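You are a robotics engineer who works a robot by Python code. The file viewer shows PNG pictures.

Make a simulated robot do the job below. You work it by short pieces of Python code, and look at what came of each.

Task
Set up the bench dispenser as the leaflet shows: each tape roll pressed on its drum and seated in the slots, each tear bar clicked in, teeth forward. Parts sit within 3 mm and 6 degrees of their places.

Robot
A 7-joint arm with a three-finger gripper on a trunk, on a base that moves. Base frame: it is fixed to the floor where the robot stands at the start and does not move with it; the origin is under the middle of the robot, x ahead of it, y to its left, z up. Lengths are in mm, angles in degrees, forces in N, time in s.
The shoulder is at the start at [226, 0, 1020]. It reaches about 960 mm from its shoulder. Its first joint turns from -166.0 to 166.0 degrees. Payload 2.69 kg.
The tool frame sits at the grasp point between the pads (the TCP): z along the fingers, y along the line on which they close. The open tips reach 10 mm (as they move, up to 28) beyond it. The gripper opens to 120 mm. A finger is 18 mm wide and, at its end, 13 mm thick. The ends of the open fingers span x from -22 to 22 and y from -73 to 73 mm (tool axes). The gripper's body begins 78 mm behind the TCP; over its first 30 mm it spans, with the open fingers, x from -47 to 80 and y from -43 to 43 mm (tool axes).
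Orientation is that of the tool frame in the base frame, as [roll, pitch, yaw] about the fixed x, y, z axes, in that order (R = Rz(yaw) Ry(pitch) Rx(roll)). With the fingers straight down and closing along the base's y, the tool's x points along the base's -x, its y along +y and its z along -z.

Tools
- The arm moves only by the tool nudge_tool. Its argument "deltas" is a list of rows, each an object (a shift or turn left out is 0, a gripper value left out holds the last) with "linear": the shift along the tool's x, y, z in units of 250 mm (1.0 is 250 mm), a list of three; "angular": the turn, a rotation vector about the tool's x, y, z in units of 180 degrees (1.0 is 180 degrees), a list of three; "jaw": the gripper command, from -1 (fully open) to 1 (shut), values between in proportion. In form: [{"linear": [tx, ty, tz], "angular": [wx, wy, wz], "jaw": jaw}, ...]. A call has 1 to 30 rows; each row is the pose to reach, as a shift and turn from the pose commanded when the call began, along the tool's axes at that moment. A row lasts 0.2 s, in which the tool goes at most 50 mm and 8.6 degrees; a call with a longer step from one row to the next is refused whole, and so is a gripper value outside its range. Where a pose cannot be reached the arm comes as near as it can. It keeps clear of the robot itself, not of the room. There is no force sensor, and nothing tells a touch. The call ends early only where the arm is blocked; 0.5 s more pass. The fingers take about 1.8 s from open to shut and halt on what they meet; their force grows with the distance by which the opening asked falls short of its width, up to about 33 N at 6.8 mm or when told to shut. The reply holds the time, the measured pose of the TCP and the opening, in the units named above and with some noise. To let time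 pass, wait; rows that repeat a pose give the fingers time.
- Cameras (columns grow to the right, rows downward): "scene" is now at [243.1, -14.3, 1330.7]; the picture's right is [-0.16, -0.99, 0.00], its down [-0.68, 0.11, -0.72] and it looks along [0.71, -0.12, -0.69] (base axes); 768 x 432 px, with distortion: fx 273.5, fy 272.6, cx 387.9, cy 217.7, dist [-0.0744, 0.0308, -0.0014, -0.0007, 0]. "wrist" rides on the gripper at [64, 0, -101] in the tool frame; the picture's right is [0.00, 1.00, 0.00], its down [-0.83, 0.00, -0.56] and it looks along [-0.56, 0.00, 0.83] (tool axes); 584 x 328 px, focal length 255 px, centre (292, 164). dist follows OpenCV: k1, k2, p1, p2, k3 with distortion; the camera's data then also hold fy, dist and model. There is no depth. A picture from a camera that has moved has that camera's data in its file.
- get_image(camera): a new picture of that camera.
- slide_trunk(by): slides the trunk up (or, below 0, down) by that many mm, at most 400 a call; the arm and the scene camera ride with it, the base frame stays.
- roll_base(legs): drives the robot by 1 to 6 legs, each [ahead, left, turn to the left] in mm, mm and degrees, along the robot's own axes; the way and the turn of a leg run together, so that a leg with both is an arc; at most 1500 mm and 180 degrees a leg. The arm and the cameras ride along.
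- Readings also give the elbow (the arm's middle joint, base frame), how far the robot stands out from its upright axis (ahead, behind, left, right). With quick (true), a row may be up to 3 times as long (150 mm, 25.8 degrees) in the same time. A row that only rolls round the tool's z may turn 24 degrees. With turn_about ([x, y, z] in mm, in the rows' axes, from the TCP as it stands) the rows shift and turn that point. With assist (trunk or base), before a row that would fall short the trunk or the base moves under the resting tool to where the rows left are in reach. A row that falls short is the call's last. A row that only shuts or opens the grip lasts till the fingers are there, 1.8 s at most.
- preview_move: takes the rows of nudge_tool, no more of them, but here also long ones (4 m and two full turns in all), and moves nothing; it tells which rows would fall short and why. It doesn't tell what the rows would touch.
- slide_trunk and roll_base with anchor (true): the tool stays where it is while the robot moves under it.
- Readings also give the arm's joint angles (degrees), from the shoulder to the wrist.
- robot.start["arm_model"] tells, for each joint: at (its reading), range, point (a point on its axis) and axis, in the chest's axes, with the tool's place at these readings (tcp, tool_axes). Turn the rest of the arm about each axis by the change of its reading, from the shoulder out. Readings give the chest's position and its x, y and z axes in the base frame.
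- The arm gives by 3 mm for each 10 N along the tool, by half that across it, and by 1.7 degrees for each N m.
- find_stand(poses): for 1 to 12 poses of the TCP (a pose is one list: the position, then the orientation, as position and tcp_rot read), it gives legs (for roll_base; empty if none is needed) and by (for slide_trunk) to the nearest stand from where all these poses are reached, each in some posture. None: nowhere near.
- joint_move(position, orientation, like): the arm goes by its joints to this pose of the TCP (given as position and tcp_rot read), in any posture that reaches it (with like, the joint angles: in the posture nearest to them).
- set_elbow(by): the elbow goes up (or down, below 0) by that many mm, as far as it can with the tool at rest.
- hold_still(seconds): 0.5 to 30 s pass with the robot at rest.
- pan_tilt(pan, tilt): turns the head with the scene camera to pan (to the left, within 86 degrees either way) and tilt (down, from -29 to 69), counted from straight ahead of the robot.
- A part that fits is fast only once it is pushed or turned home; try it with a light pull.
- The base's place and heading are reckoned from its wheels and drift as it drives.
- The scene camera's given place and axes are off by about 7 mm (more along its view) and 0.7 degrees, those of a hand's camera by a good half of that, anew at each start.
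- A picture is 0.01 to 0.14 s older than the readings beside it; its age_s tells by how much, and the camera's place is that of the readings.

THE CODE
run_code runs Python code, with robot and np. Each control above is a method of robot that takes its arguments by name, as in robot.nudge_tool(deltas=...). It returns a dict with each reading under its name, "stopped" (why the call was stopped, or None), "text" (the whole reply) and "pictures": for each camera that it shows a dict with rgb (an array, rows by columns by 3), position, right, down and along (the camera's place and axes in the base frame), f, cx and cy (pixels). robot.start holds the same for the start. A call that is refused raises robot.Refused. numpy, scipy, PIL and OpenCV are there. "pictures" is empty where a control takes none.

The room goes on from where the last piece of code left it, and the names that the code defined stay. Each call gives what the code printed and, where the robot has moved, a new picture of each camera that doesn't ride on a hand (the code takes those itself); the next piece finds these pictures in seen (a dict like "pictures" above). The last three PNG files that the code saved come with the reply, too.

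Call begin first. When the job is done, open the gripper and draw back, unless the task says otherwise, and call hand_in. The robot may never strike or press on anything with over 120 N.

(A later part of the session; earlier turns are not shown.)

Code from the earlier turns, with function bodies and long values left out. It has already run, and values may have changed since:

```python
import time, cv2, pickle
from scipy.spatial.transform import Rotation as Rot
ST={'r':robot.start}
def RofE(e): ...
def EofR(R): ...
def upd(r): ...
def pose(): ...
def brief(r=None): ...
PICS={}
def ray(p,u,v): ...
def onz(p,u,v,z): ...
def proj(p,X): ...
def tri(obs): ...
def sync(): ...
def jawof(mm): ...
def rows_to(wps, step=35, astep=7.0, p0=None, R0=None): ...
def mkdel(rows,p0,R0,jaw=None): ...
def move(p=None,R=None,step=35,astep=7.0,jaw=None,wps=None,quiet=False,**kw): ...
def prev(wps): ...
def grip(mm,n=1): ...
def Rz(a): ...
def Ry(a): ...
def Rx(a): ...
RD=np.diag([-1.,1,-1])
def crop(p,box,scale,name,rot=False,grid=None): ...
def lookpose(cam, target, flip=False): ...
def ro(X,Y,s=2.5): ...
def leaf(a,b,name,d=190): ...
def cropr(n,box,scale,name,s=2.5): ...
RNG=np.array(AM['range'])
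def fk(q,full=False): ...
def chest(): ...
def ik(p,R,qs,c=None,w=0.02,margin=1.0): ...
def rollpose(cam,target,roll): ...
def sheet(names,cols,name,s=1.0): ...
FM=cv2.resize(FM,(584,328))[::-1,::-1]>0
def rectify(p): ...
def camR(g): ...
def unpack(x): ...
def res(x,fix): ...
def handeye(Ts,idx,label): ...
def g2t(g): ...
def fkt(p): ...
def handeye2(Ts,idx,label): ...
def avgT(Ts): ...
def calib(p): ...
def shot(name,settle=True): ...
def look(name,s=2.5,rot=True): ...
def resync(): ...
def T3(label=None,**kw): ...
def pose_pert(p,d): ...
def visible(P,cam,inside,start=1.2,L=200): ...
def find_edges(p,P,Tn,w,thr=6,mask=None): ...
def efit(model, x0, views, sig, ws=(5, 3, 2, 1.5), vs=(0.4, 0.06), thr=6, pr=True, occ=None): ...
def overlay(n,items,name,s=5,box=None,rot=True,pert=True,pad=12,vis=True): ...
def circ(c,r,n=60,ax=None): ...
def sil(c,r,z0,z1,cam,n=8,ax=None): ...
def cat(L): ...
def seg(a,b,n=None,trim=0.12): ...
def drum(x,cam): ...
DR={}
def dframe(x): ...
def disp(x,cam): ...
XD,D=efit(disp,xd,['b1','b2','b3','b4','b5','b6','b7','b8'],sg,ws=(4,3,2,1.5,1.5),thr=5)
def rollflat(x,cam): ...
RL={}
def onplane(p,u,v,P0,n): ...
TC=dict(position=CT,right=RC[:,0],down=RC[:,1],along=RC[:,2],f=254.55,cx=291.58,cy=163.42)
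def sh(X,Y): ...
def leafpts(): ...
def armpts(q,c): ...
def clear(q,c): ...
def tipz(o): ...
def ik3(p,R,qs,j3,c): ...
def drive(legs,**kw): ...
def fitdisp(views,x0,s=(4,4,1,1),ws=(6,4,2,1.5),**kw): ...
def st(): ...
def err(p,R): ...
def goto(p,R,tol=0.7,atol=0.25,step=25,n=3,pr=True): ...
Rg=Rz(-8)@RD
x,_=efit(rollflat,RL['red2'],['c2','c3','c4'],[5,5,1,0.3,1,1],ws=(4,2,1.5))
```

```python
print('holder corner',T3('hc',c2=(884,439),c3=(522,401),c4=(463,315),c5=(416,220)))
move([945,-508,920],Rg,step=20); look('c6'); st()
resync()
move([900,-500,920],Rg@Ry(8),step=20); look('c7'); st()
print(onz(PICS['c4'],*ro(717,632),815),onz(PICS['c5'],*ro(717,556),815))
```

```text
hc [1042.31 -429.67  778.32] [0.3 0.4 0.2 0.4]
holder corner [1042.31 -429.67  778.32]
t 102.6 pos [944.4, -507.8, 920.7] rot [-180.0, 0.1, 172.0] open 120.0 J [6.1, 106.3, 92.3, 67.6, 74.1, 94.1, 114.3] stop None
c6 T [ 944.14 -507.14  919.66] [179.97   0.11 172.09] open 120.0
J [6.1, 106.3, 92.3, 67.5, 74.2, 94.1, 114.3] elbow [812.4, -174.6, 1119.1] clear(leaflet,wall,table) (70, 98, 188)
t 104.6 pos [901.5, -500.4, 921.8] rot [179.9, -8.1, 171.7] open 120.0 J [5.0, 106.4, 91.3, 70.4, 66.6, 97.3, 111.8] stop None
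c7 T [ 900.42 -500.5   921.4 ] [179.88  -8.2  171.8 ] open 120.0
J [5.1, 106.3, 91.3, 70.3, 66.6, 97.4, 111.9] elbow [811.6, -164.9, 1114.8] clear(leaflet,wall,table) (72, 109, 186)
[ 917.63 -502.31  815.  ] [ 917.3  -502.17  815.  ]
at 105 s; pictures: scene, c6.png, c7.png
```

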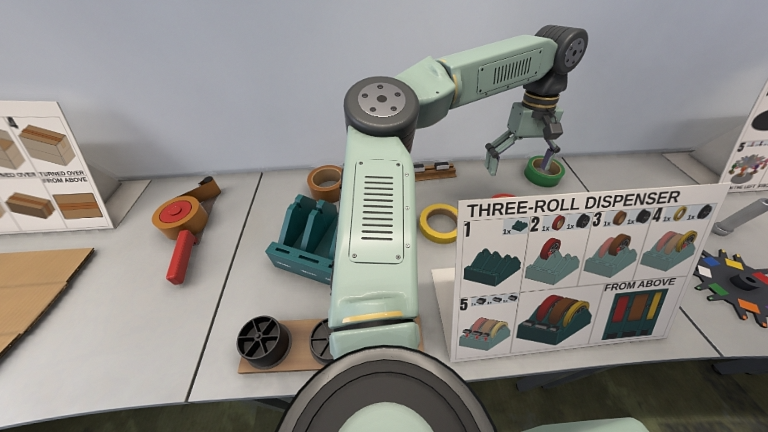

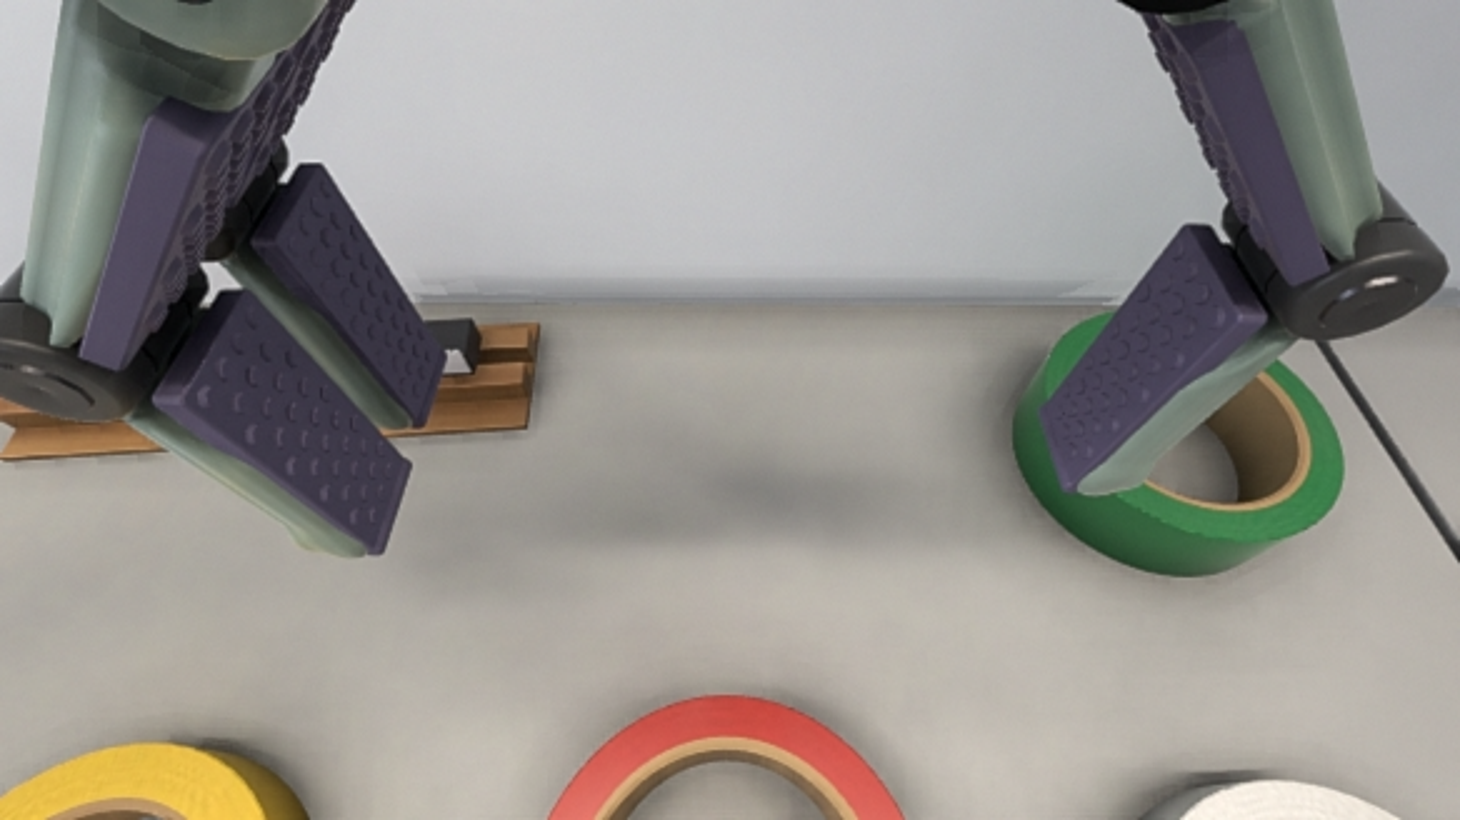

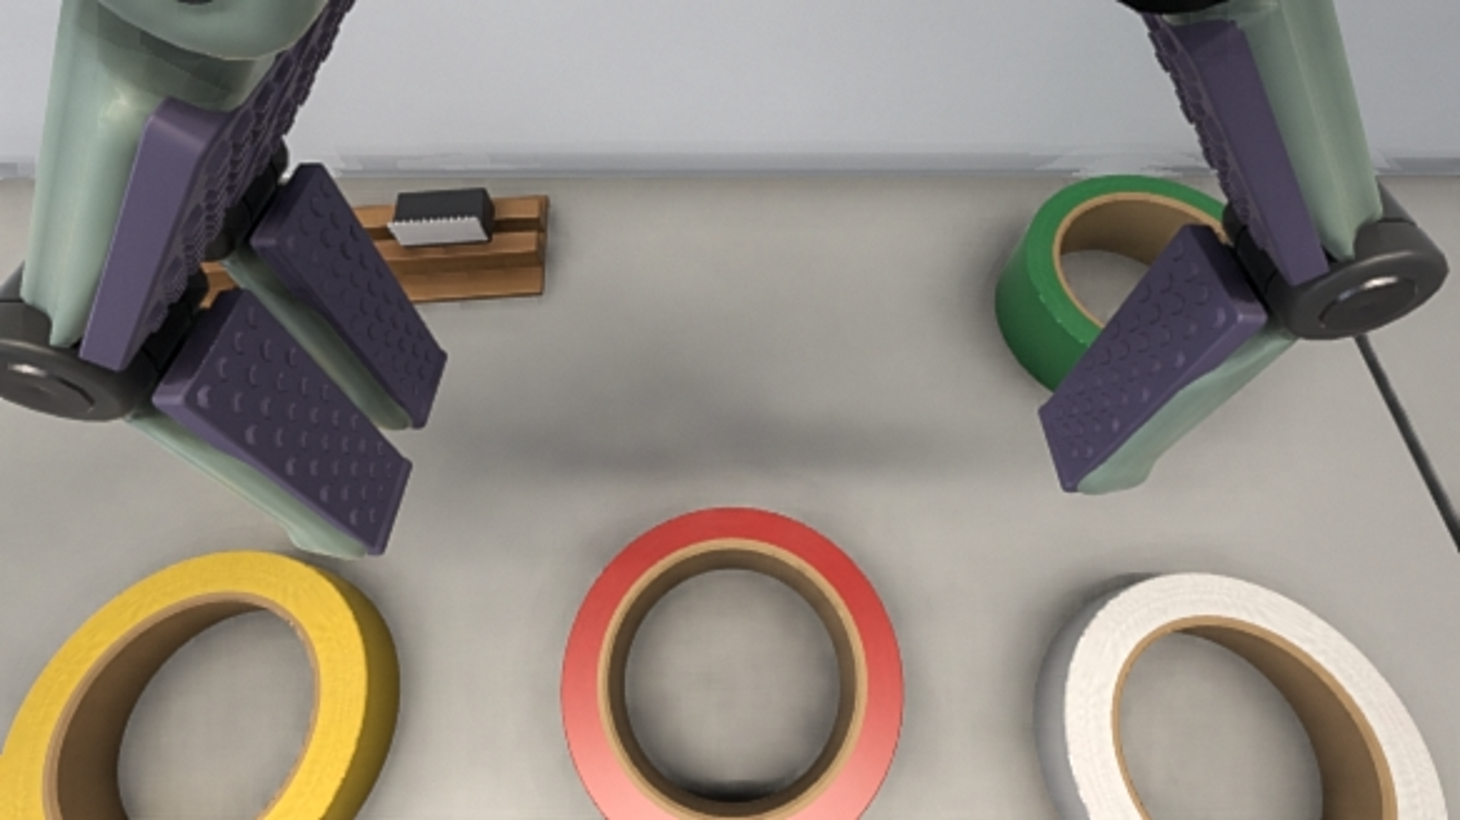

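```python
x,_=efit(rollflat,[866,-496,779,35,51.7,37.9],['c4','c5','c6','c7'],[5,5,1,0.3,1,1],ws=(8,4,2,1.5)); RL['red3']=x
q=np.array(ST['r']['joint angles']);c=chest()[0]
for yw in (-35,-8,20,45):
    for z in (900,805):
        qq,e1,e2=ik([x[0],x[1],z],Rz(yw)@RD,q,c); print(yw,z,qq.round(),clear(qq,c))
```

```text
x [ 866.45 -495.35  778.22   34.51   52.21   37.99] 
 sd [0.23 0.23 0.67 0.25 0.21 0.14] 
 [('c4', 56, 0.1), ('c5', 59, 0.18), ('c6', 55, 0.08), ('c7', 157, 0.15)]
-35 900 [ -0. 106.  89.  87.  74.  91. 128.] (60, 176, 176)
-35 805 [ -0. 100.  96.  90.  80.  84. 126.] (44, 176, 81)
-8 900 [ -0. 108.  91.  87.  72.  90. 101.] (50, 176, 176)
-8 805 [  0. 101.  98.  90.  79.  82.  99.] (35, 176, 81)
20 900 [  0. 110.  94.  87.  69.  87.  74.] (60, 176, 176)
20 805 [  0. 103.  99.  90.  77.  81.  71.] (45, 176, 81)
45 900 [  0. 113.  97.  87.  66.  85.  50.] (83, 176, 176)
45 805 [  1. 105. 101.  90.  75.  79.  47.] (68, 176, 81)
at 105 s; pictures: none, as the robot has not moved
```

```python
Rg=Rz(45)@RD
resync()
move([866.4,-495.4,920],Rg); resync()
goto([866.4,-495.4,850],Rg,tol=1.5); look('c8'); st()
x,_=efit(rollflat,RL['red3'],['c8'],[5,5,1,0.1,0.2,0.2],ws=(6,4,2,1.5))
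```

```text
t 107.6 pos [867.3, -495.8, 920.3] rot [-179.8, 0.1, -134.9] open 120.0 J [0.4, 111.5, 92.7, 86.1, 68.6, 88.8, 49.3] stop None
goto [ 866.4 -495.4  850. ] err [ 0.68 -0.41 -0.51] [-0.11 -0.2   0.02] n 1
c8 T [ 867.08 -495.8   849.56] [-179.78    0.07 -134.98] open 120.0
J [0.4, 106.5, 97.2, 89.2, 73.5, 83.2, 47.6] elbow [815.7, -139.5, 1117.6] clear(leaflet,wall,table) (76, 176, 126)
x [ 866.66 -493.95  778.1    34.5    52.19   38.04] 
 sd [0.45 0.45 0.52 0.1  0.15 0.12] 
 [('c8', 149, 0.15)]
at 110 s; pictures: scene, c8.png
```

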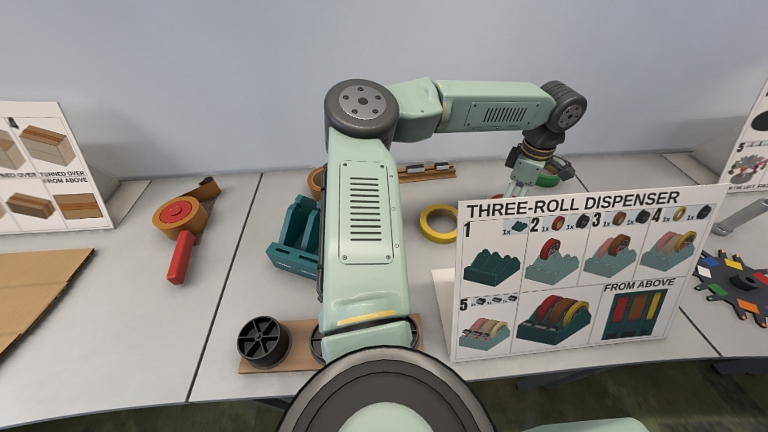

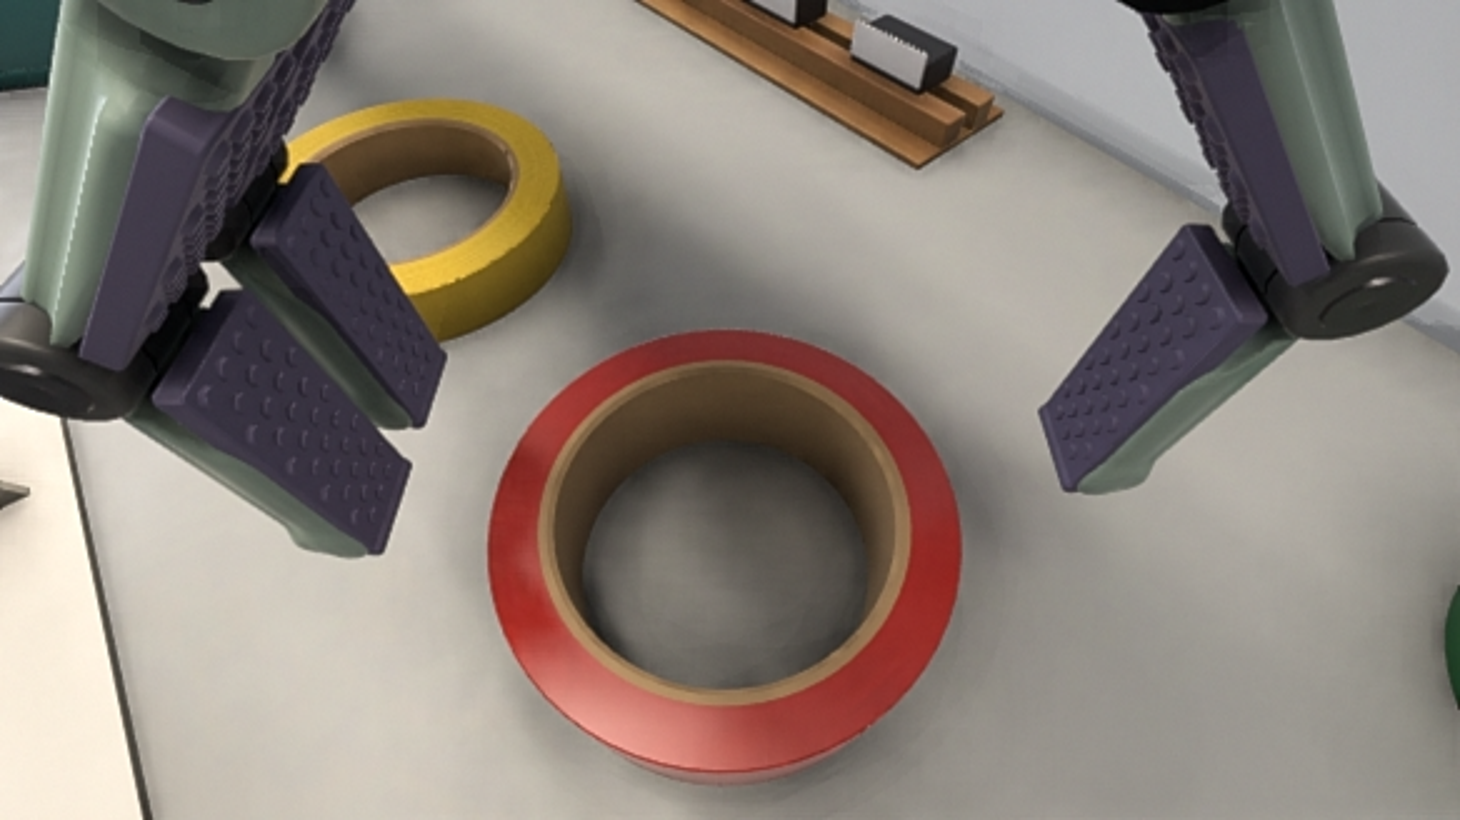

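```python
goto([866.6,-494.5,803],Rg,tol=1.5,step=15); p=look('c9')
x,_=efit(rollflat,x,['c9'],[5,5,1,0.1,0.2,0.2],ws=(6,4,2,1.5))
d=np.array(x[:2])-p['T'][0][:2]; print(d)
if np.linalg.norm(d)<2.5:
    grip(0,3); look('c10')
```

```text
goto [ 866.6 -494.5  803. ] err [-0.16 -0.24 -0.22] [-0.01 -0.15 -0.03] n 2
c9 T [ 866.44 -494.74  802.78] [-179.89    0.1  -135.03] open 120.0
x [ 866.46 -494.09  778.53   34.5    52.22   38.06] 
 sd [0.43 0.44 0.45 0.1  0.16 0.12] 
 [('c9', 123, 0.29)]
[0.02 0.65]
t 114.7 pos [865.7, -494.1, 802.8] rot [-179.9, 0.1, -135.2] open 103.5 J [0.7, 103.1, 100.5, 90.3, 76.9, 79.7, 46.6] stop None
c10 T [ 866.44 -494.74  802.94] [-179.89    0.09 -135.04] open 103.5
at 115 s; pictures: scene, c9.png, c10.png
```

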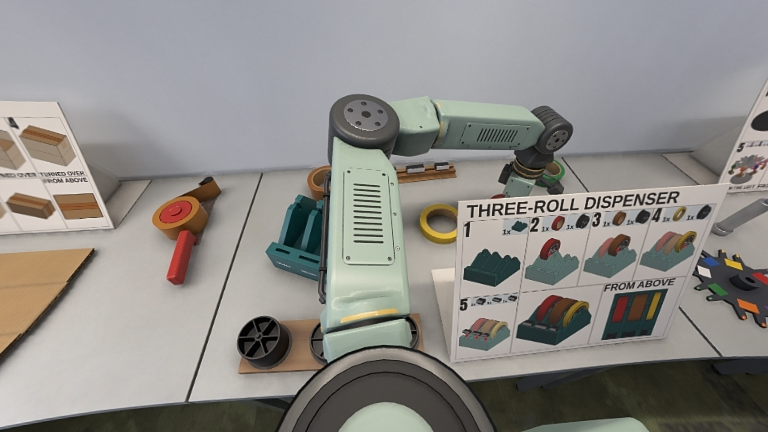

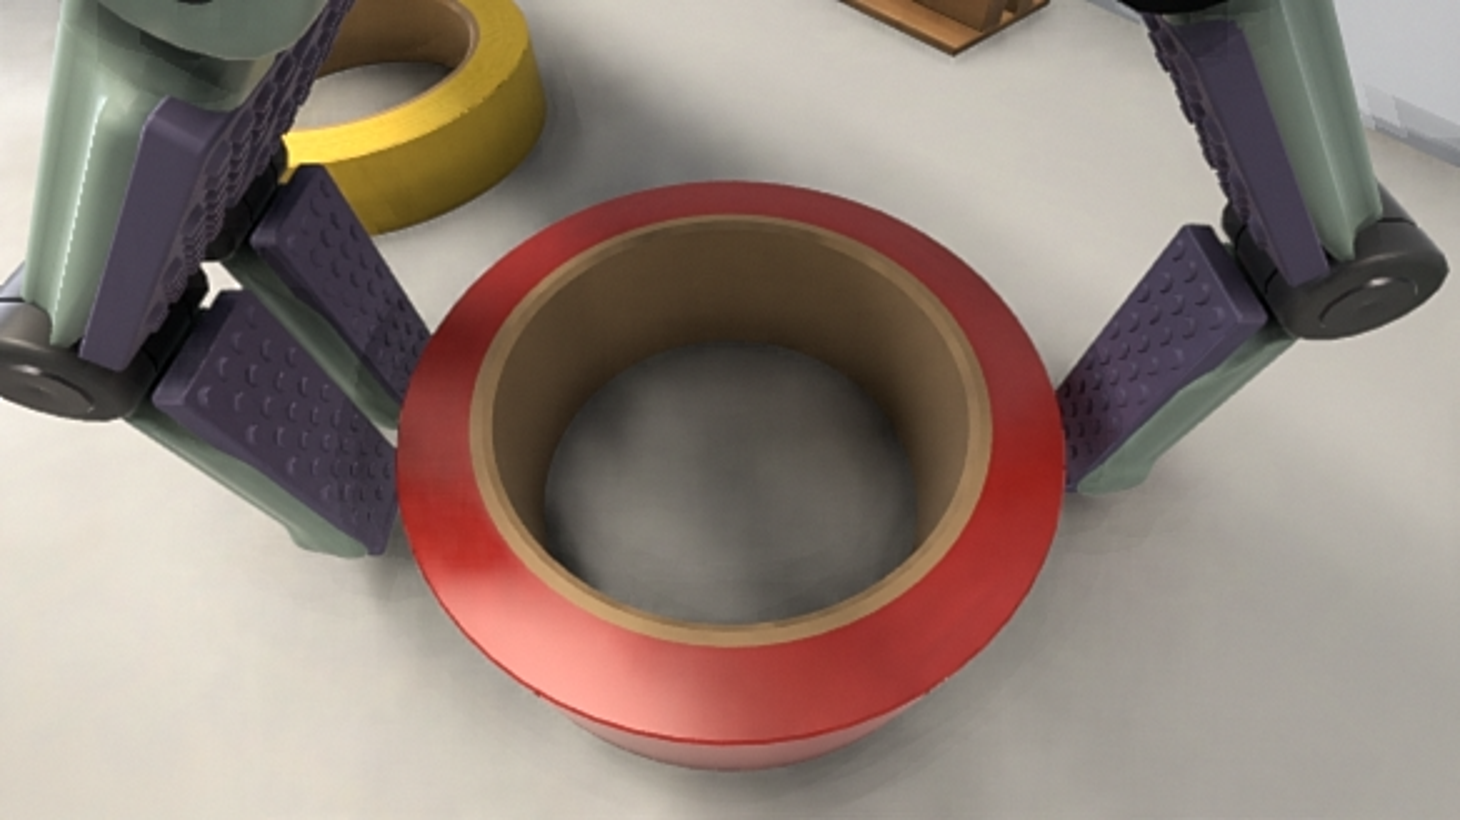

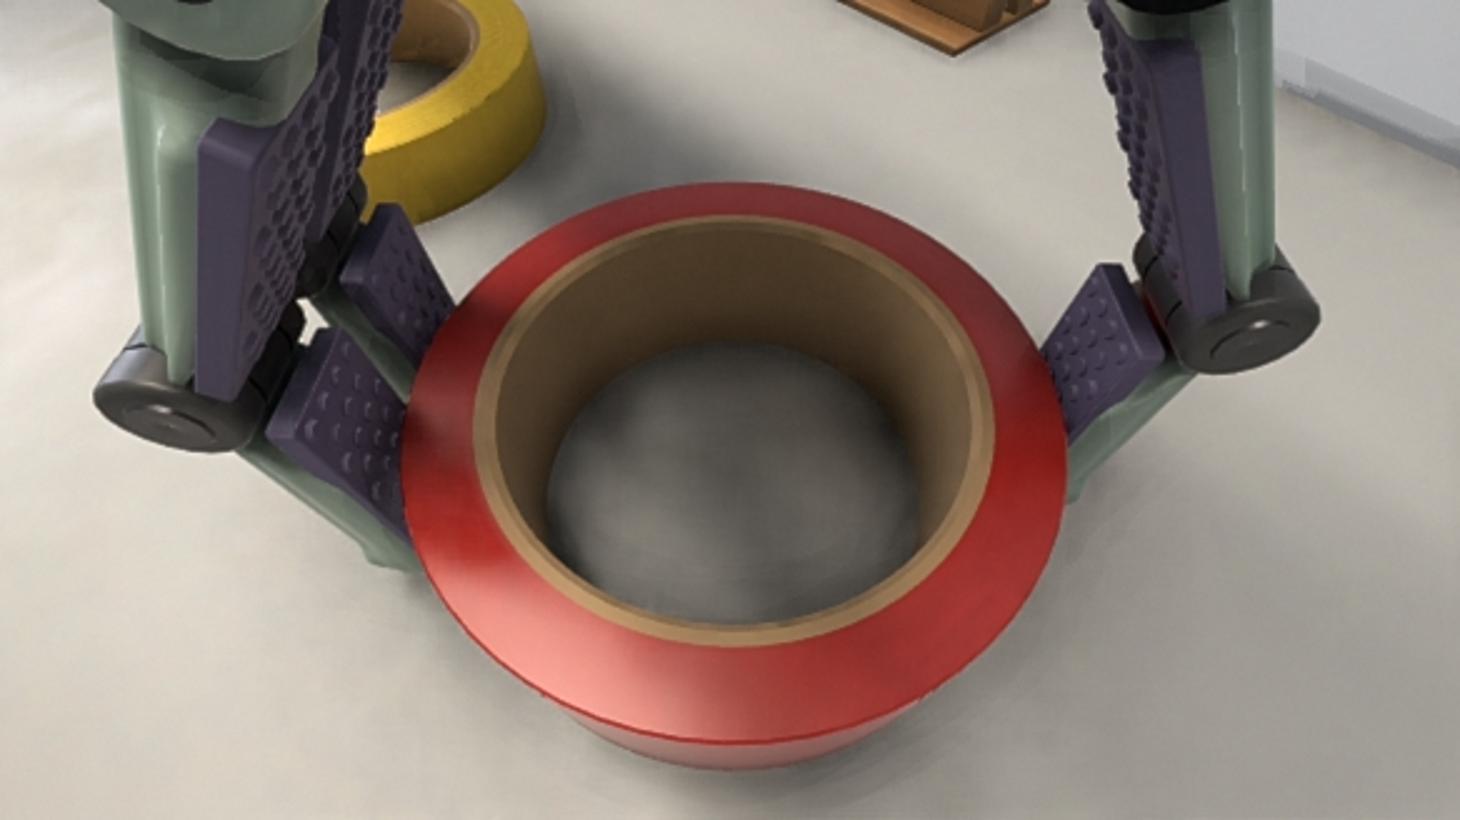

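```python
resync()
move([866.4,-494.7,900],Rg,step=20)
move(wps=[([900,-450,980],Rz(20)@RD),([870,-160,1010],Rz(-8)@RD)],step=25); look('d1'); st()
def Rside(yaw,tilt):  # fingers level toward 'yaw', tipped down by tilt, tool x up
    return Rz(yaw)@Ry(tilt)@np.array([[0,0,1.],[0,-1,0],[1,0,0]])
def Rins(dyaw,tilt,lean):  # same grip with the drum's top toward the dispenser's right; lean>0: the wrist leans to the back
    B=np.array([[0,1.,0],[-1,0,0],[0,0,-1]]); B[:,1]=np.cross(B[:,2],B[:,0])
    return Rz(dyaw)@Ry(lean)@B@Ry(-tilt)
Rs=Rside(-8,10); Ri=Rins(XD[2],10,10)
print(Rs,Ri,'axis',Ri@Rs.T@[0,0,1],'right',-Rz(XD[2])[:,1])
O,Rd=dframe(XD)
YB={'yellow':13.76+15.04,'brown':2*13.76+30.08+27.06,'red':3*13.76+30.08+54.12+20.94}
def multi_ik(p,R,c,n=14,seed=0):
    rg=np.random.default_rng(seed);out=[]
    for i in range(n):
        q,e1,e2=ik(p,R,rg.uniform([-100,0,-140,20,-160,-100,-160],[100,120,140,140,160,100,160]),c,w=0.002,margin=5)
        if e1<0.5 and e2<0.2: out.append(q)
    return out
for bx,by,bz in [(0,0,1020),(80,0,1020),(80,-100,1020),(80,100,1020)]:
    c=np.array([127+bx,by,bz]); print('stand',bx,by,bz)
    for nm,p_,R_ in [('sideR',[622,-152,815],Rs),('sideL',[660,80,815],Rs)]:
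        for q in multi_ik(p_,R_,c,8): print('   ',nm,q.round(),clear(q,c),(fk(q,True)[2][3]+c).round())
```

```text
t 117.1 pos [866.3, -492.0, 898.7] rot [-179.9, 0.1, -135.2] open 103.5 J [-0.3, 109.8, 93.6, 87.9, 70.2, 87.4, 48.7] stop None
t 120.8 pos [871.5, -159.3, 1010.3] rot [-180.0, 0.1, 172.1] open 103.5 J [-51.7, 107.4, 66.1, 111.5, 64.4, 104.4, 121.3] stop None
d1 T [ 870.81 -158.87 1010.22] [179.85   0.05 172.25] open 103.5
J [-51.6, 107.5, 66.2, 111.5, 64.4, 104.5, 121.2] elbow [704.0, 145.9, 1142.6] clear(leaflet,wall,table) (113, 218, 189)
[[ 0.17 -0.14  0.98]
 [-0.02 -0.99 -0.14]
 [ 0.98  0.   -0.17]] [[-0.53 -0.84 -0.06]
 [-0.83  0.51  0.24]
 [-0.17  0.17 -0.97]] axis [-0.52 -0.86 -0.  ] right [-0.52 -0.86 -0.  ]
stand 0 0 1020
stand 80 0 1020
stand 80 -100 1020
stand 80 100 1020
at 121 s; pictures: scene, d1.png
```

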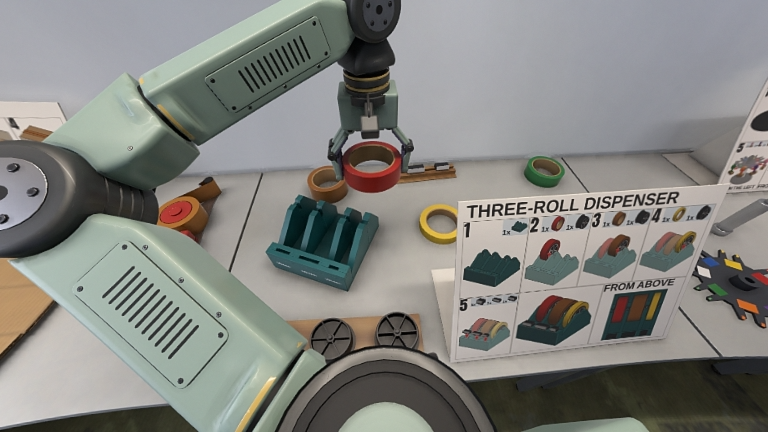

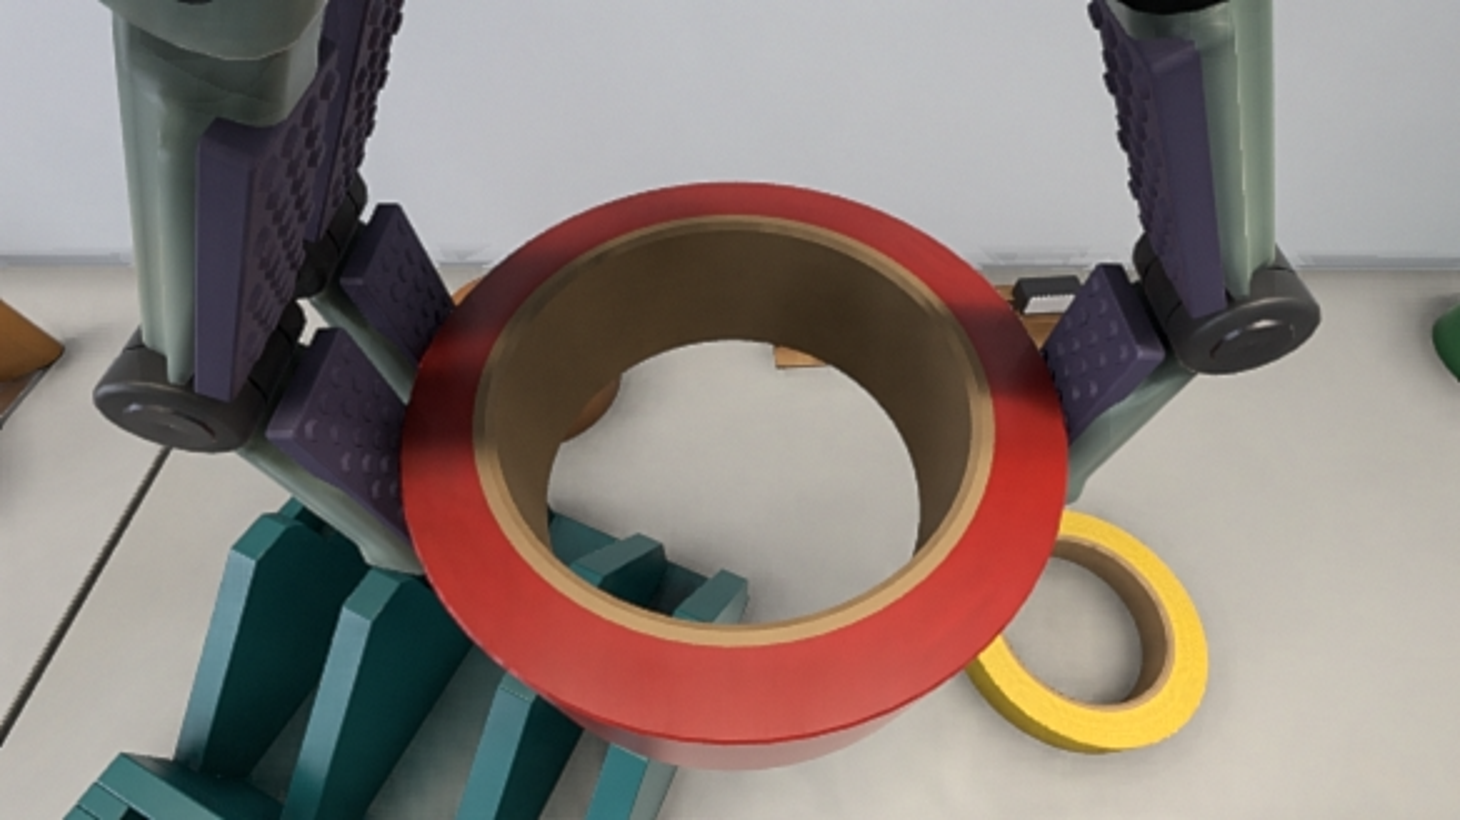

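```python
def ikj(p,R,qs,c,margin=4,it=80):
    q=np.clip(np.array(qs,float),RNG[:,0]+margin,RNG[:,1]-margin); p=np.array(p,float)-c
    for i in range(it):
        t,RR,pts,ax=fk(q,True)
        e=np.r_[p-t,Rot.from_matrix(R@RR.T).as_rotvec()*250]
        if np.linalg.norm(e)<0.05: break
        J=np.r_[np.cross(ax,t-pts).T,ax.T*250]
        for k in range(3):
            dq=J.T@np.linalg.solve(J@J.T+np.eye(6)*(4+0.02*e@e),e)
            bad=((q>=RNG[:,1]-margin-1e-6)&(dq>0))|((q<=RNG[:,0]+margin+1e-6)&(dq<0))
            if not bad.any(): break
            J[:,bad]=0
        q=np.clip(q+np.degrees(dq)*min(1,25/np.degrees(abs(dq)).max()),RNG[:,0]+margin,RNG[:,1]-margin)
    return q,np.linalg.norm(e)
t0=time.time()
for bx,by,bz in [(0,0,1020),(-100,0,1020),(-200,0,1020),(-100,-100,1020),(0,150,1020),(0,-250,1020)]:
    c=np.array([127+bx,by,bz]); print('stand',bx,by,bz)
    for nm,p_,R_ in [('sideR',[622,-152,815],Rs),('sideL',[660,80,815],Rs)]:
        rg=np.random.default_rng(1); res_=[ikj(p_,R_,rg.uniform([-100,0,-140,20,-160,-100,-160],[100,120,140,140,160,100,160]),c,it=40) for i in range(8)]
        res_.sort(key=lambda a:a[1])
        for q,e in res_[:3]: print('   ',nm,round(e,1),q.round(),clear(q,c),(fk(q,True)[2][3]+c).round())
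print(time.time()-t0)
```

```text
stand 0 0 1020
    sideR 28.3 [  0. -26.  30. 143.  37. -39. 160.] (49, 564, -11) [ 96. -17. 683.]
    sideR 28.3 [ 145.   43. -130.  143.    9.  -28. -156.] (49, 564, -11) [  53. -153.  742.]
    sideR 28.4 [  98.   96. -136.  143.  -47.  -60.  -58.] (49, 564, -11) [ 201. -361. 1030.]
    sideL 9.2 [ 53. -48. -58. 143. -17. -29. 156.] (289, 568, 3) [ 99. 221. 764.]
    sideL 9.2 [  31.  -29.  -49.  143.  -39.  -41. -168.] (289, 568, 3) [109. 102. 694.]
    sideL 9.2 [  51.   71. -122.  143.  -26. -107.  -85.] (70, 568, 3) [ 462. -240.  885.]
stand -100 0 1020
    sideR 0.0 [  64.  117. -143.  136.  -25.  -74.  -36.] (75, 579, 14) [ 291. -292. 1157.]
    sideR 0.0 [ 30.  -8.  -5. 136.  21. -51. 163.] (75, 579, 14) [118.   9. 658.]
    sideR 0.0 [  68.  115. -140.  136.  -26.  -73.  -39.] (75, 579, 14) [ 277. -304. 1145.]
    sideL 0.0 [ -78.   97.  124.  131. -148.   48. -121.] (285, 572, 10) [ 228.  347. 1043.]
    sideL 0.0 [  18.  118. -143.  131.   13.  -94.  -30.] (265, 572, 10) [ 450.  -80. 1162.]
    sideL 0.0 [ 73. -32. -78. 131. -23. -39. 168.] (285, 572, 10) [108. 187. 711.]
stand -200 0 1020
    sideR 0.0 [  54.  116. -142.  121.  -17.  -66.  -32.] (75, 579, 14) [ 242. -258. 1154.]
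    sideR 0.0 [  9.   7.   9. 121.  14. -48. 168.] (75, 579, 14) [101. -18. 666.]
    sideR 0.0 [  55.  115. -140.  121.  -18.  -65.  -34.] (75, 579, 14) [ 238. -264. 1149.]
    sideL 0.0 [ 102.  -34. -101.  114.  -21.  -37.  165.] (285, 572, 10) [103. 194. 724.]
    sideL 0.0 [ -73.   83.  111.  114. -160.   36. -104.] (285, 572, 10) [163. 331. 965.]
    sideL 0.0 [ -18.   11.    3.  114.  -30.  -51. -156.] (285, 572, 10) [128.  32. 674.]
stand -100 -100 1020
    sideR 0.0 [ 55. -17. -44. 140.   2. -48. 166.] (75, 579, 14) [100. -18. 669.]
    sideR 0.0 [  54.  110. -136.  140.  -14.  -87.  -46.] (75, 579, 14) [ 351. -367. 1117.]
    sideR 0.0 [  46.  116. -143.  140.  -11.  -89.  -36.] (75, 579, 14) [ 376. -327. 1152.]
    sideL 0.0 [ -83.  106.  129.  123. -130.   41. -146.] (285, 572, 10) [ 197.  246. 1098.]
    sideL 0.0 [-97.  11.  67. 123. 129.  55.  31.] (285, 572, 10) [149. -17. 669.]
    sideL 0.0 [ -25.    5.  -10.  123.  -49.  -63. -142.] (285, 572, 10) [182. -67. 664.]
stand 0 150 1020
    sideR 0.0 [-36. -39.  75. 132.  54. -35. 168.] (75, 579, 14) [ 71.  -7. 734.]
    sideR 0.0 [ 137.   55. -108.  132.   40.  -22. -168.] (75, 579, 14) [ 38. -71. 805.]
    sideR 0.0 [ 106.  110. -135.  132.  -57.  -46.  -32.] (75, 579, 14) [ 158. -190. 1122.]
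    sideL 28.1 [ 24. -23. -10. 143.   9. -39. 168.] (279, 554, -18) [132. 198. 674.]
    sideL 28.1 [ 142.   30. -143.  143.  -15.  -40. -149.] (279, 554, -18) [118.  38. 694.]
    sideL 28.1 [  73.   93. -135.  143.  -33.  -83.  -63.] (232, 554, -18) [ 356. -188. 1014.]
stand 0 -250 1020
    sideR 22.8 [ 49. -58. -56. 143. -17. -18. 152.] (77, 570, -3) [ 54. -10. 812.]
    sideR 22.8 [  35.  -43.  -53.  143.  -48.  -28. -168.] (77, 570, -3) [ 54. -95. 742.]
    sideR 22.8 [-108.  -37.   50.  143.  128.   92.   66.] (77, 570, -3) [ 316. -432.  720.]
    sideL 0.0 [-103.   15.   48.  115.  105.   69.   47.] (280, 572, 10) [ 227. -129.  679.]
    sideL 0.0 [ -19.  109. -133.  115. -137.  110.  148.] (159, 527, 10) [ 547. -111. 1115.]
    sideL 0.0 [ -20.  110. -134.  115.   43. -110.  -32.] (164, 530, 10) [ 545. -108. 1119.]
2.9217395782470703
at 121 s; pictures: none, as the robot has not moved
```

```python
resync()
move([870,-60,1000],Rz(-8)@RD)
def drive_to(x,y):
    bx,by,h=ST['r']['robot x, y, heading']; d=Rz(-h)@[x-bx,y-by,0]
    r=upd(robot.roll_base(legs=[[float(d[0]),float(d[1]),0.0]])); print('base',r['robot x, y, heading'],r['stopped'],r['position']); 
    if r['stopped'] or 'bump' in r['text']: print(r['text'])
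    resync(); return r
drive_to(-150,-60)
upd(robot.pan_tilt(pan=-6,tilt=42))
move([600,-30,960],Rz(-8)@RD); look('d2'); st()
```

```text
t 122.8 pos [871.7, -59.5, 1000.2] rot [-179.6, -0.1, 171.7] open 103.5 J [-65.7, 105.2, 65.9, 112.7, 65.7, 105.1, 134.9] stop None
base [-49.4, -70.6, -0.0] stopped in leg 1: the robot was blocked (the scanner: something stands in the base's way); the commanded pose is now the measured one [576.1, -31.4, 999.9]
time_s: 129.2
position: [576.1, -31.4, 999.9]
tcp_rot: [-179.8, -0.1, 171.4]
opening: 103.5
joint angles: [-65.6, 105.3, 65.9, 112.7, 65.7, 105.1, 134.8]
elbow: [346.9, 226.3, 1127.8]
trunk travel left (down, up): [-596.0, 17.0]
robot x, y, heading: [-49.4, -70.6, -0.0]
stands out: [678.0, 306.0, 368.0, 306.0]
chest position: [75.0, -72.6, 1018.8]
chest axes: [[1.0, -0.0021, -0.0001], [0.0021, 1.0, 0.0], [0.0001, 0.0, 1.0]]
head pan, tilt: [-11.9, 49.9]
stopped in leg 1: the robot was blocked (the scanner: something stands in the base's way); the commanded pose is now the measured one
t 131.6 pos [602.8, -31.9, 959.1] rot [-179.7, -0.1, 171.8] open 103.5 J [-64.4, 105.6, 73.3, 111.3, 68.9, 99.2, 137.1] stop None
d2 T [601.94 -31.21 960.03] [-179.8    -0.09  171.93] open 103.5
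J [-64.5, 105.6, 73.2, 111.3, 68.9, 99.2, 137.1] elbow [353.4, 225.5, 1125.4] clear(leaflet,wall,table) (199, 501, 236)
at 132 s; pictures: scene, d2.png
```

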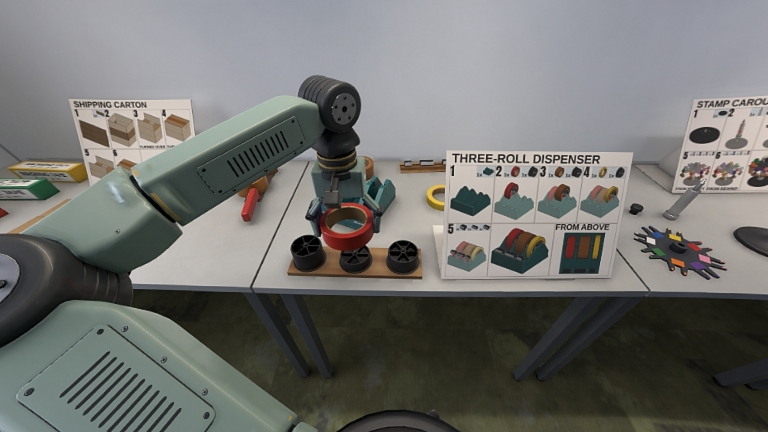

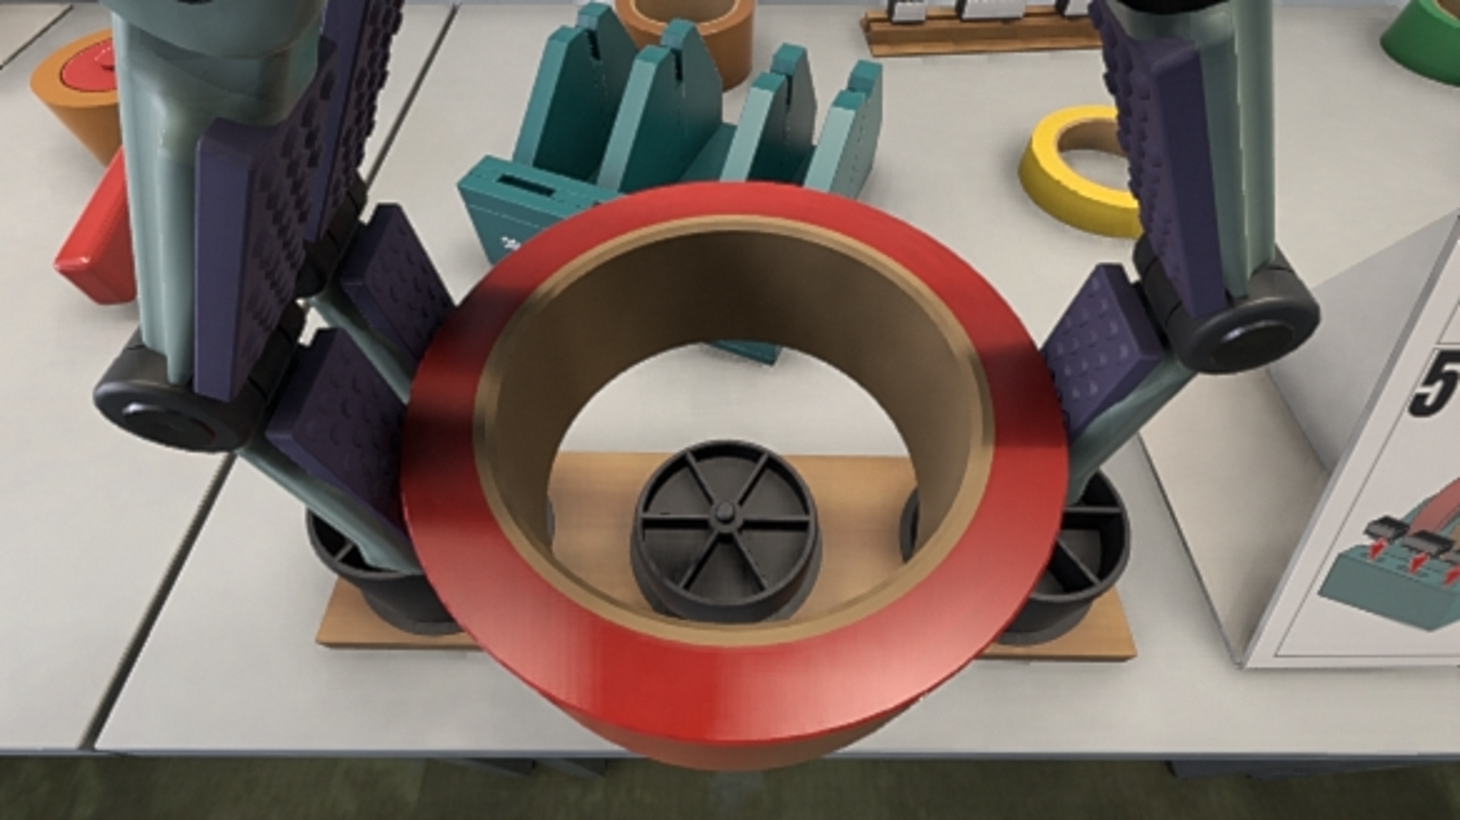

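```python
print('chair casters',[onz(PICS['base1'],*ro(*q_,2),30).round() for q_ in [(560,545),(697,557),(507,622),(693,645)]])
print('own feet',[onz(PICS['base1'],*ro(*q_,2),30).round() for q_ in [(474,374),(600,374),(487,463),(594,465)]])
def rollpose6(x):
    return np.array(x[:3]),Rot.from_rotvec(np.radians([x[3],x[4],0])).as_matrix()
def rolltool(x,cam):   # in the tool frame; origin = centre of the face toward the hand, axis along tool z
    c,A=rollpose6(x); w,ro_,ri,rc=x[5:9]
    P,Tn=cat([circ(c,ro_,90,A),circ(c,rc,90,A),circ(c+A[:,2]*(w-0.3),ro_,90,A),circ(c+A[:,2]*(w-1),ri,90,A)])
    def ins(Q):
        q=(Q-c)@A; r=np.hypot(q[:,0],q[:,1]); return (r<ro_-0.15)&(r>ri+0.15)&(q[:,2]>0.2)&(q[:,2]<w-1.2)
    return P,Tn,ins
def toolview(n,mask=None):
    p=dict(TC); p['rgb']=PICS[n]['rgb']; p['mask']=np.zeros_like(FM) if mask is None else mask; PICS['t_'+n]=p; return 't_'+n
xr,_=efit(rolltool,[0,-0.5,-10.5,0,0,35.5,52.2,38,41],[toolview('d1'),toolview('d2')],[3,3,3,2,2,1,0.3,0.2,1],ws=(5,3,2,1.5),vs=(0.01,0.001))
overlay('t_d2',[(rolltool,xr)],'c1',s=4)
resync()
Rp=Rz(-20)@RD
move([600,-145,930],Rp); look('d3'); st()
```

```text
chair casters [array([-386.,  -48.,   30.]), array([-422., -419.,   30.]), array([-671.,  109.,   30.]), array([-754., -435.,   30.])]
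own feet [array([121., 147.,  30.]), array([ 124., -148.,   30.]), array([-127.,  132.,   30.]), array([-129., -137.,   30.])]
x [ -0.72  -0.02 -10.76   0.02   0.34  35.22  52.12  38.04  41.32] 
 sd [0.26 0.05 0.35 0.09 0.1  0.24 0.22 0.15 0.18] 
 [('t_d1', 248, 0.18), ('t_d2', 253, 0.2)]
t 133.7 pos [598.7, -143.9, 929.3] rot [179.9, 0.1, 159.9] open 103.5 J [-50.0, 105.7, 77.3, 113.6, 70.7, 94.9, 134.0] stop None
d3 T [ 598.94 -144.08  930.17] [-179.92    0.17  160.01] open 103.5
J [-50.1, 105.6, 77.3, 113.5, 70.6, 94.8, 134.0] elbow [424.1, 169.8, 1122.7] clear(leaflet,wall,table) (98, 489, 206)
at 134 s; pictures: scene, c1.png, d3.png
```

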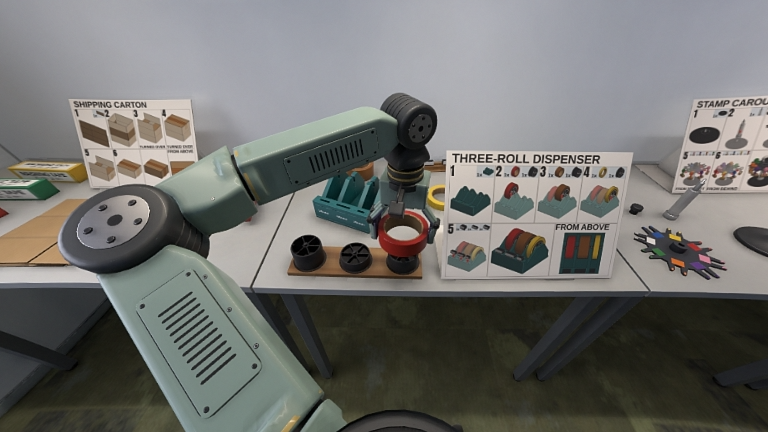

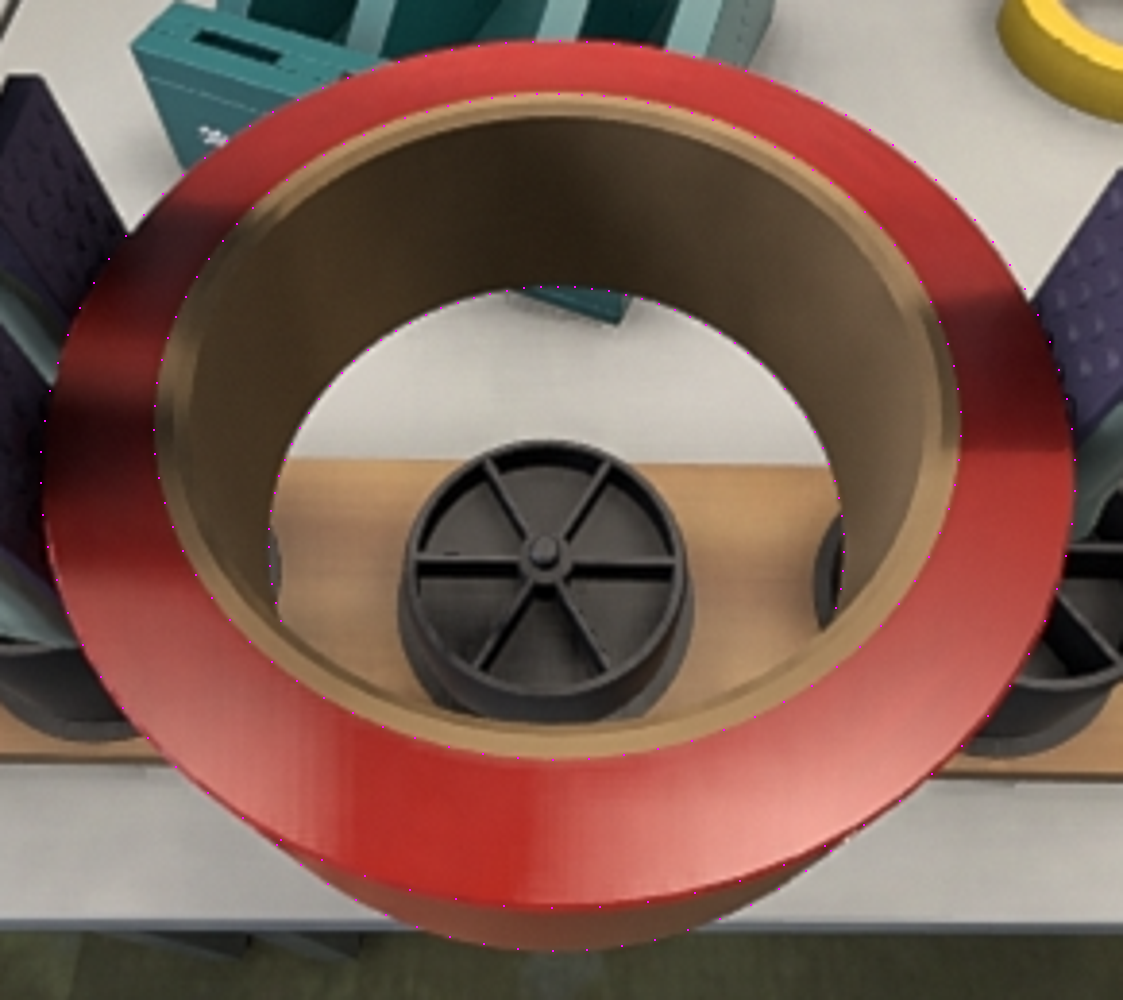

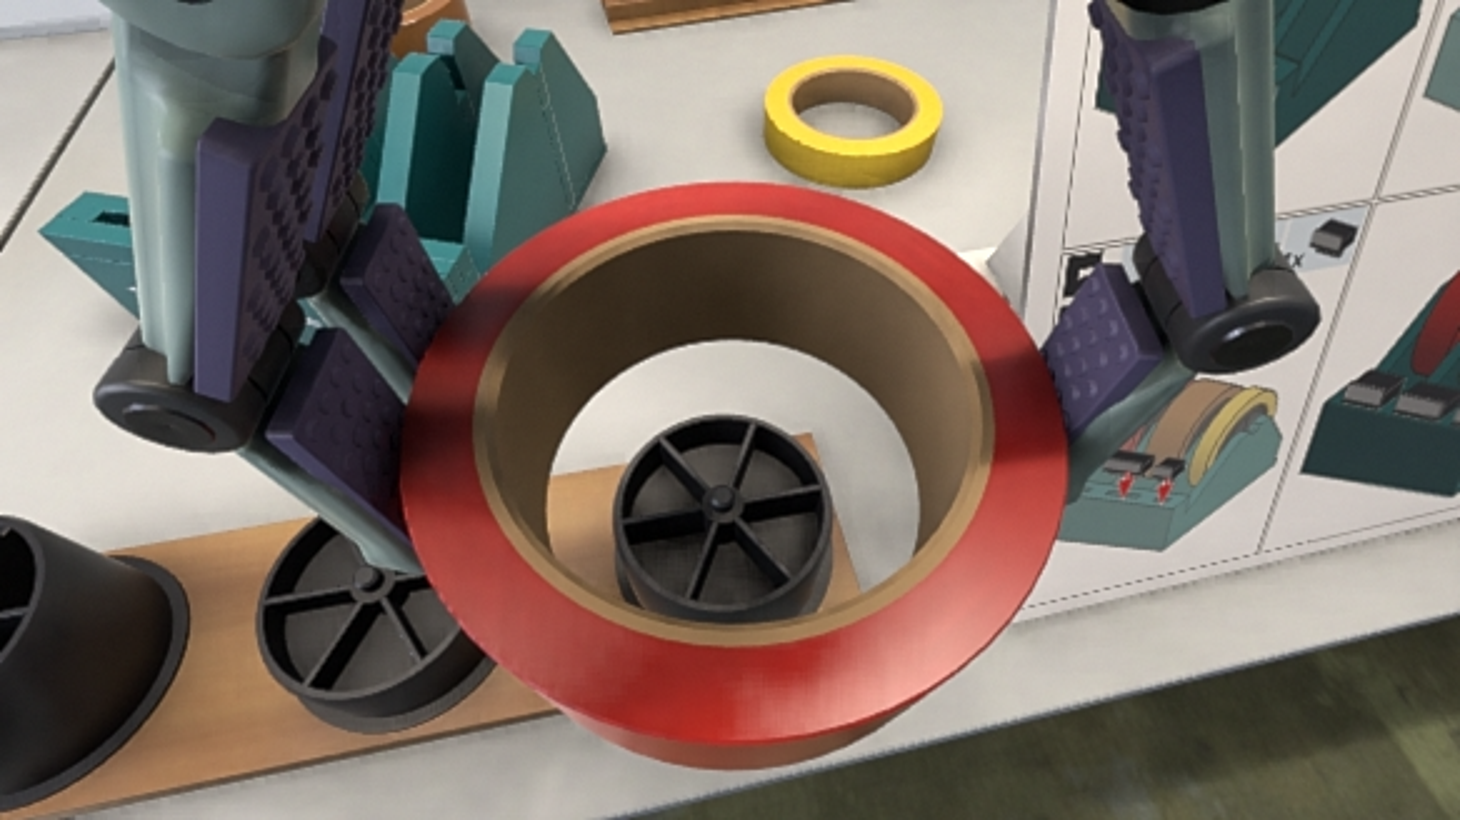

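```python
def drumtop_local(g,cam):
    # local frame: origin centre of the top face, z up
    rt,ri,rh,sw,rs,hs,rb,ht=g
    z=np.zeros(3); L=[circ(z,ri,48),circ(z,rh,12)]
    Pn,Tn=circ(z,rt,48); far=(Pn[:,:2]@cam[:2])<rt*rt*1.0
    L.append((Pn,Tn))
    for k in range(6):
        u=Rz(60*k)[:,0];v=Rz(60*k)[:,1]
        for s in (-1,1): L.append(seg(u*rh+v*s*sw,u*ri+v*s*sw,5,.15))
    L.append(circ(z+[0,0,hs],rs,10))
    P,Tn=cat(L)
    def ins(q):
        r=np.hypot(q[:,0],q[:,1]); return ((r<rs-0.2)&(q[:,2]<hs-0.2)&(q[:,2]>0))
    return P,Tn,ins
def drum2(x,cam):
    c=np.array(x[:3]);A=Rz(x[3]);P,Tn,ins=drumtop_local(x[4:],A.T@(cam-c))
    return c+P@A.T,Tn@A.T,lambda Q: ins((Q-c)@A)
G0=[35.6,33,7,1,4,5.5,37.6,5]
D2={}
for nm,vw in [('R',['b1','b2','b6','b7','base1']),('M',['b1','b3','b6','b7','b8','base1']),('L',['b6','b7','b8'])]:
    D2[nm],D=efit(drum2,[DR[nm][0],DR[nm][1],{'R':831,'M':819,'L':843}[nm],81]+G0,vw,[2,2,2,3,.5,1,1,.3,.3,1,0,0],ws=(1.5,1.2,1.0),thr=4)
overlay('b7',[(drum2,D2['R'])],'c1',s=9)
```

```text
x [ 629.42 -152.89  831.59   81.32   35.54   33.42    6.9     1.      4.11
    5.82   37.6     5.  ] 
 sd [0.26 0.32 0.59 0.18 0.12 0.12 0.18 0.07 0.17 0.47 0.   0.  ] 
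 [('b1', 159, 0.23), ('b2', 141, 0.48), ('b6', 90, 0.34), ('b7', 162, 0.17), ('base1', 154, 0.16)]
x [648.46 -36.82 818.15  81.47  35.84  33.64   6.99   1.06   3.93   5.46
  37.6    5.  ] 
 sd [0.23 0.23 0.46 0.17 0.09 0.09 0.16 0.06 0.17 0.46 0.   0.  ] 
 [('b1', 142, 0.26), ('b3', 155, 0.21), ('b6', 149, 0.16), ('b7', 127, 0.15), ('b8', 152, 0.11), ('base1', 139, 0.6)]
x [666.02  79.19 842.79  81.48  35.63  33.36   7.     1.13   3.99   5.6
  37.6    5.  ] 
 sd [0.38 0.45 0.57 0.24 0.15 0.15 0.22 0.08 0.2  0.46 0.   0.  ] 
 [('b6', 149, 0.14), ('b7', 53, 0.18), ('b8', 163, 0.27)]
at 134 s; pictures: c1.png
```

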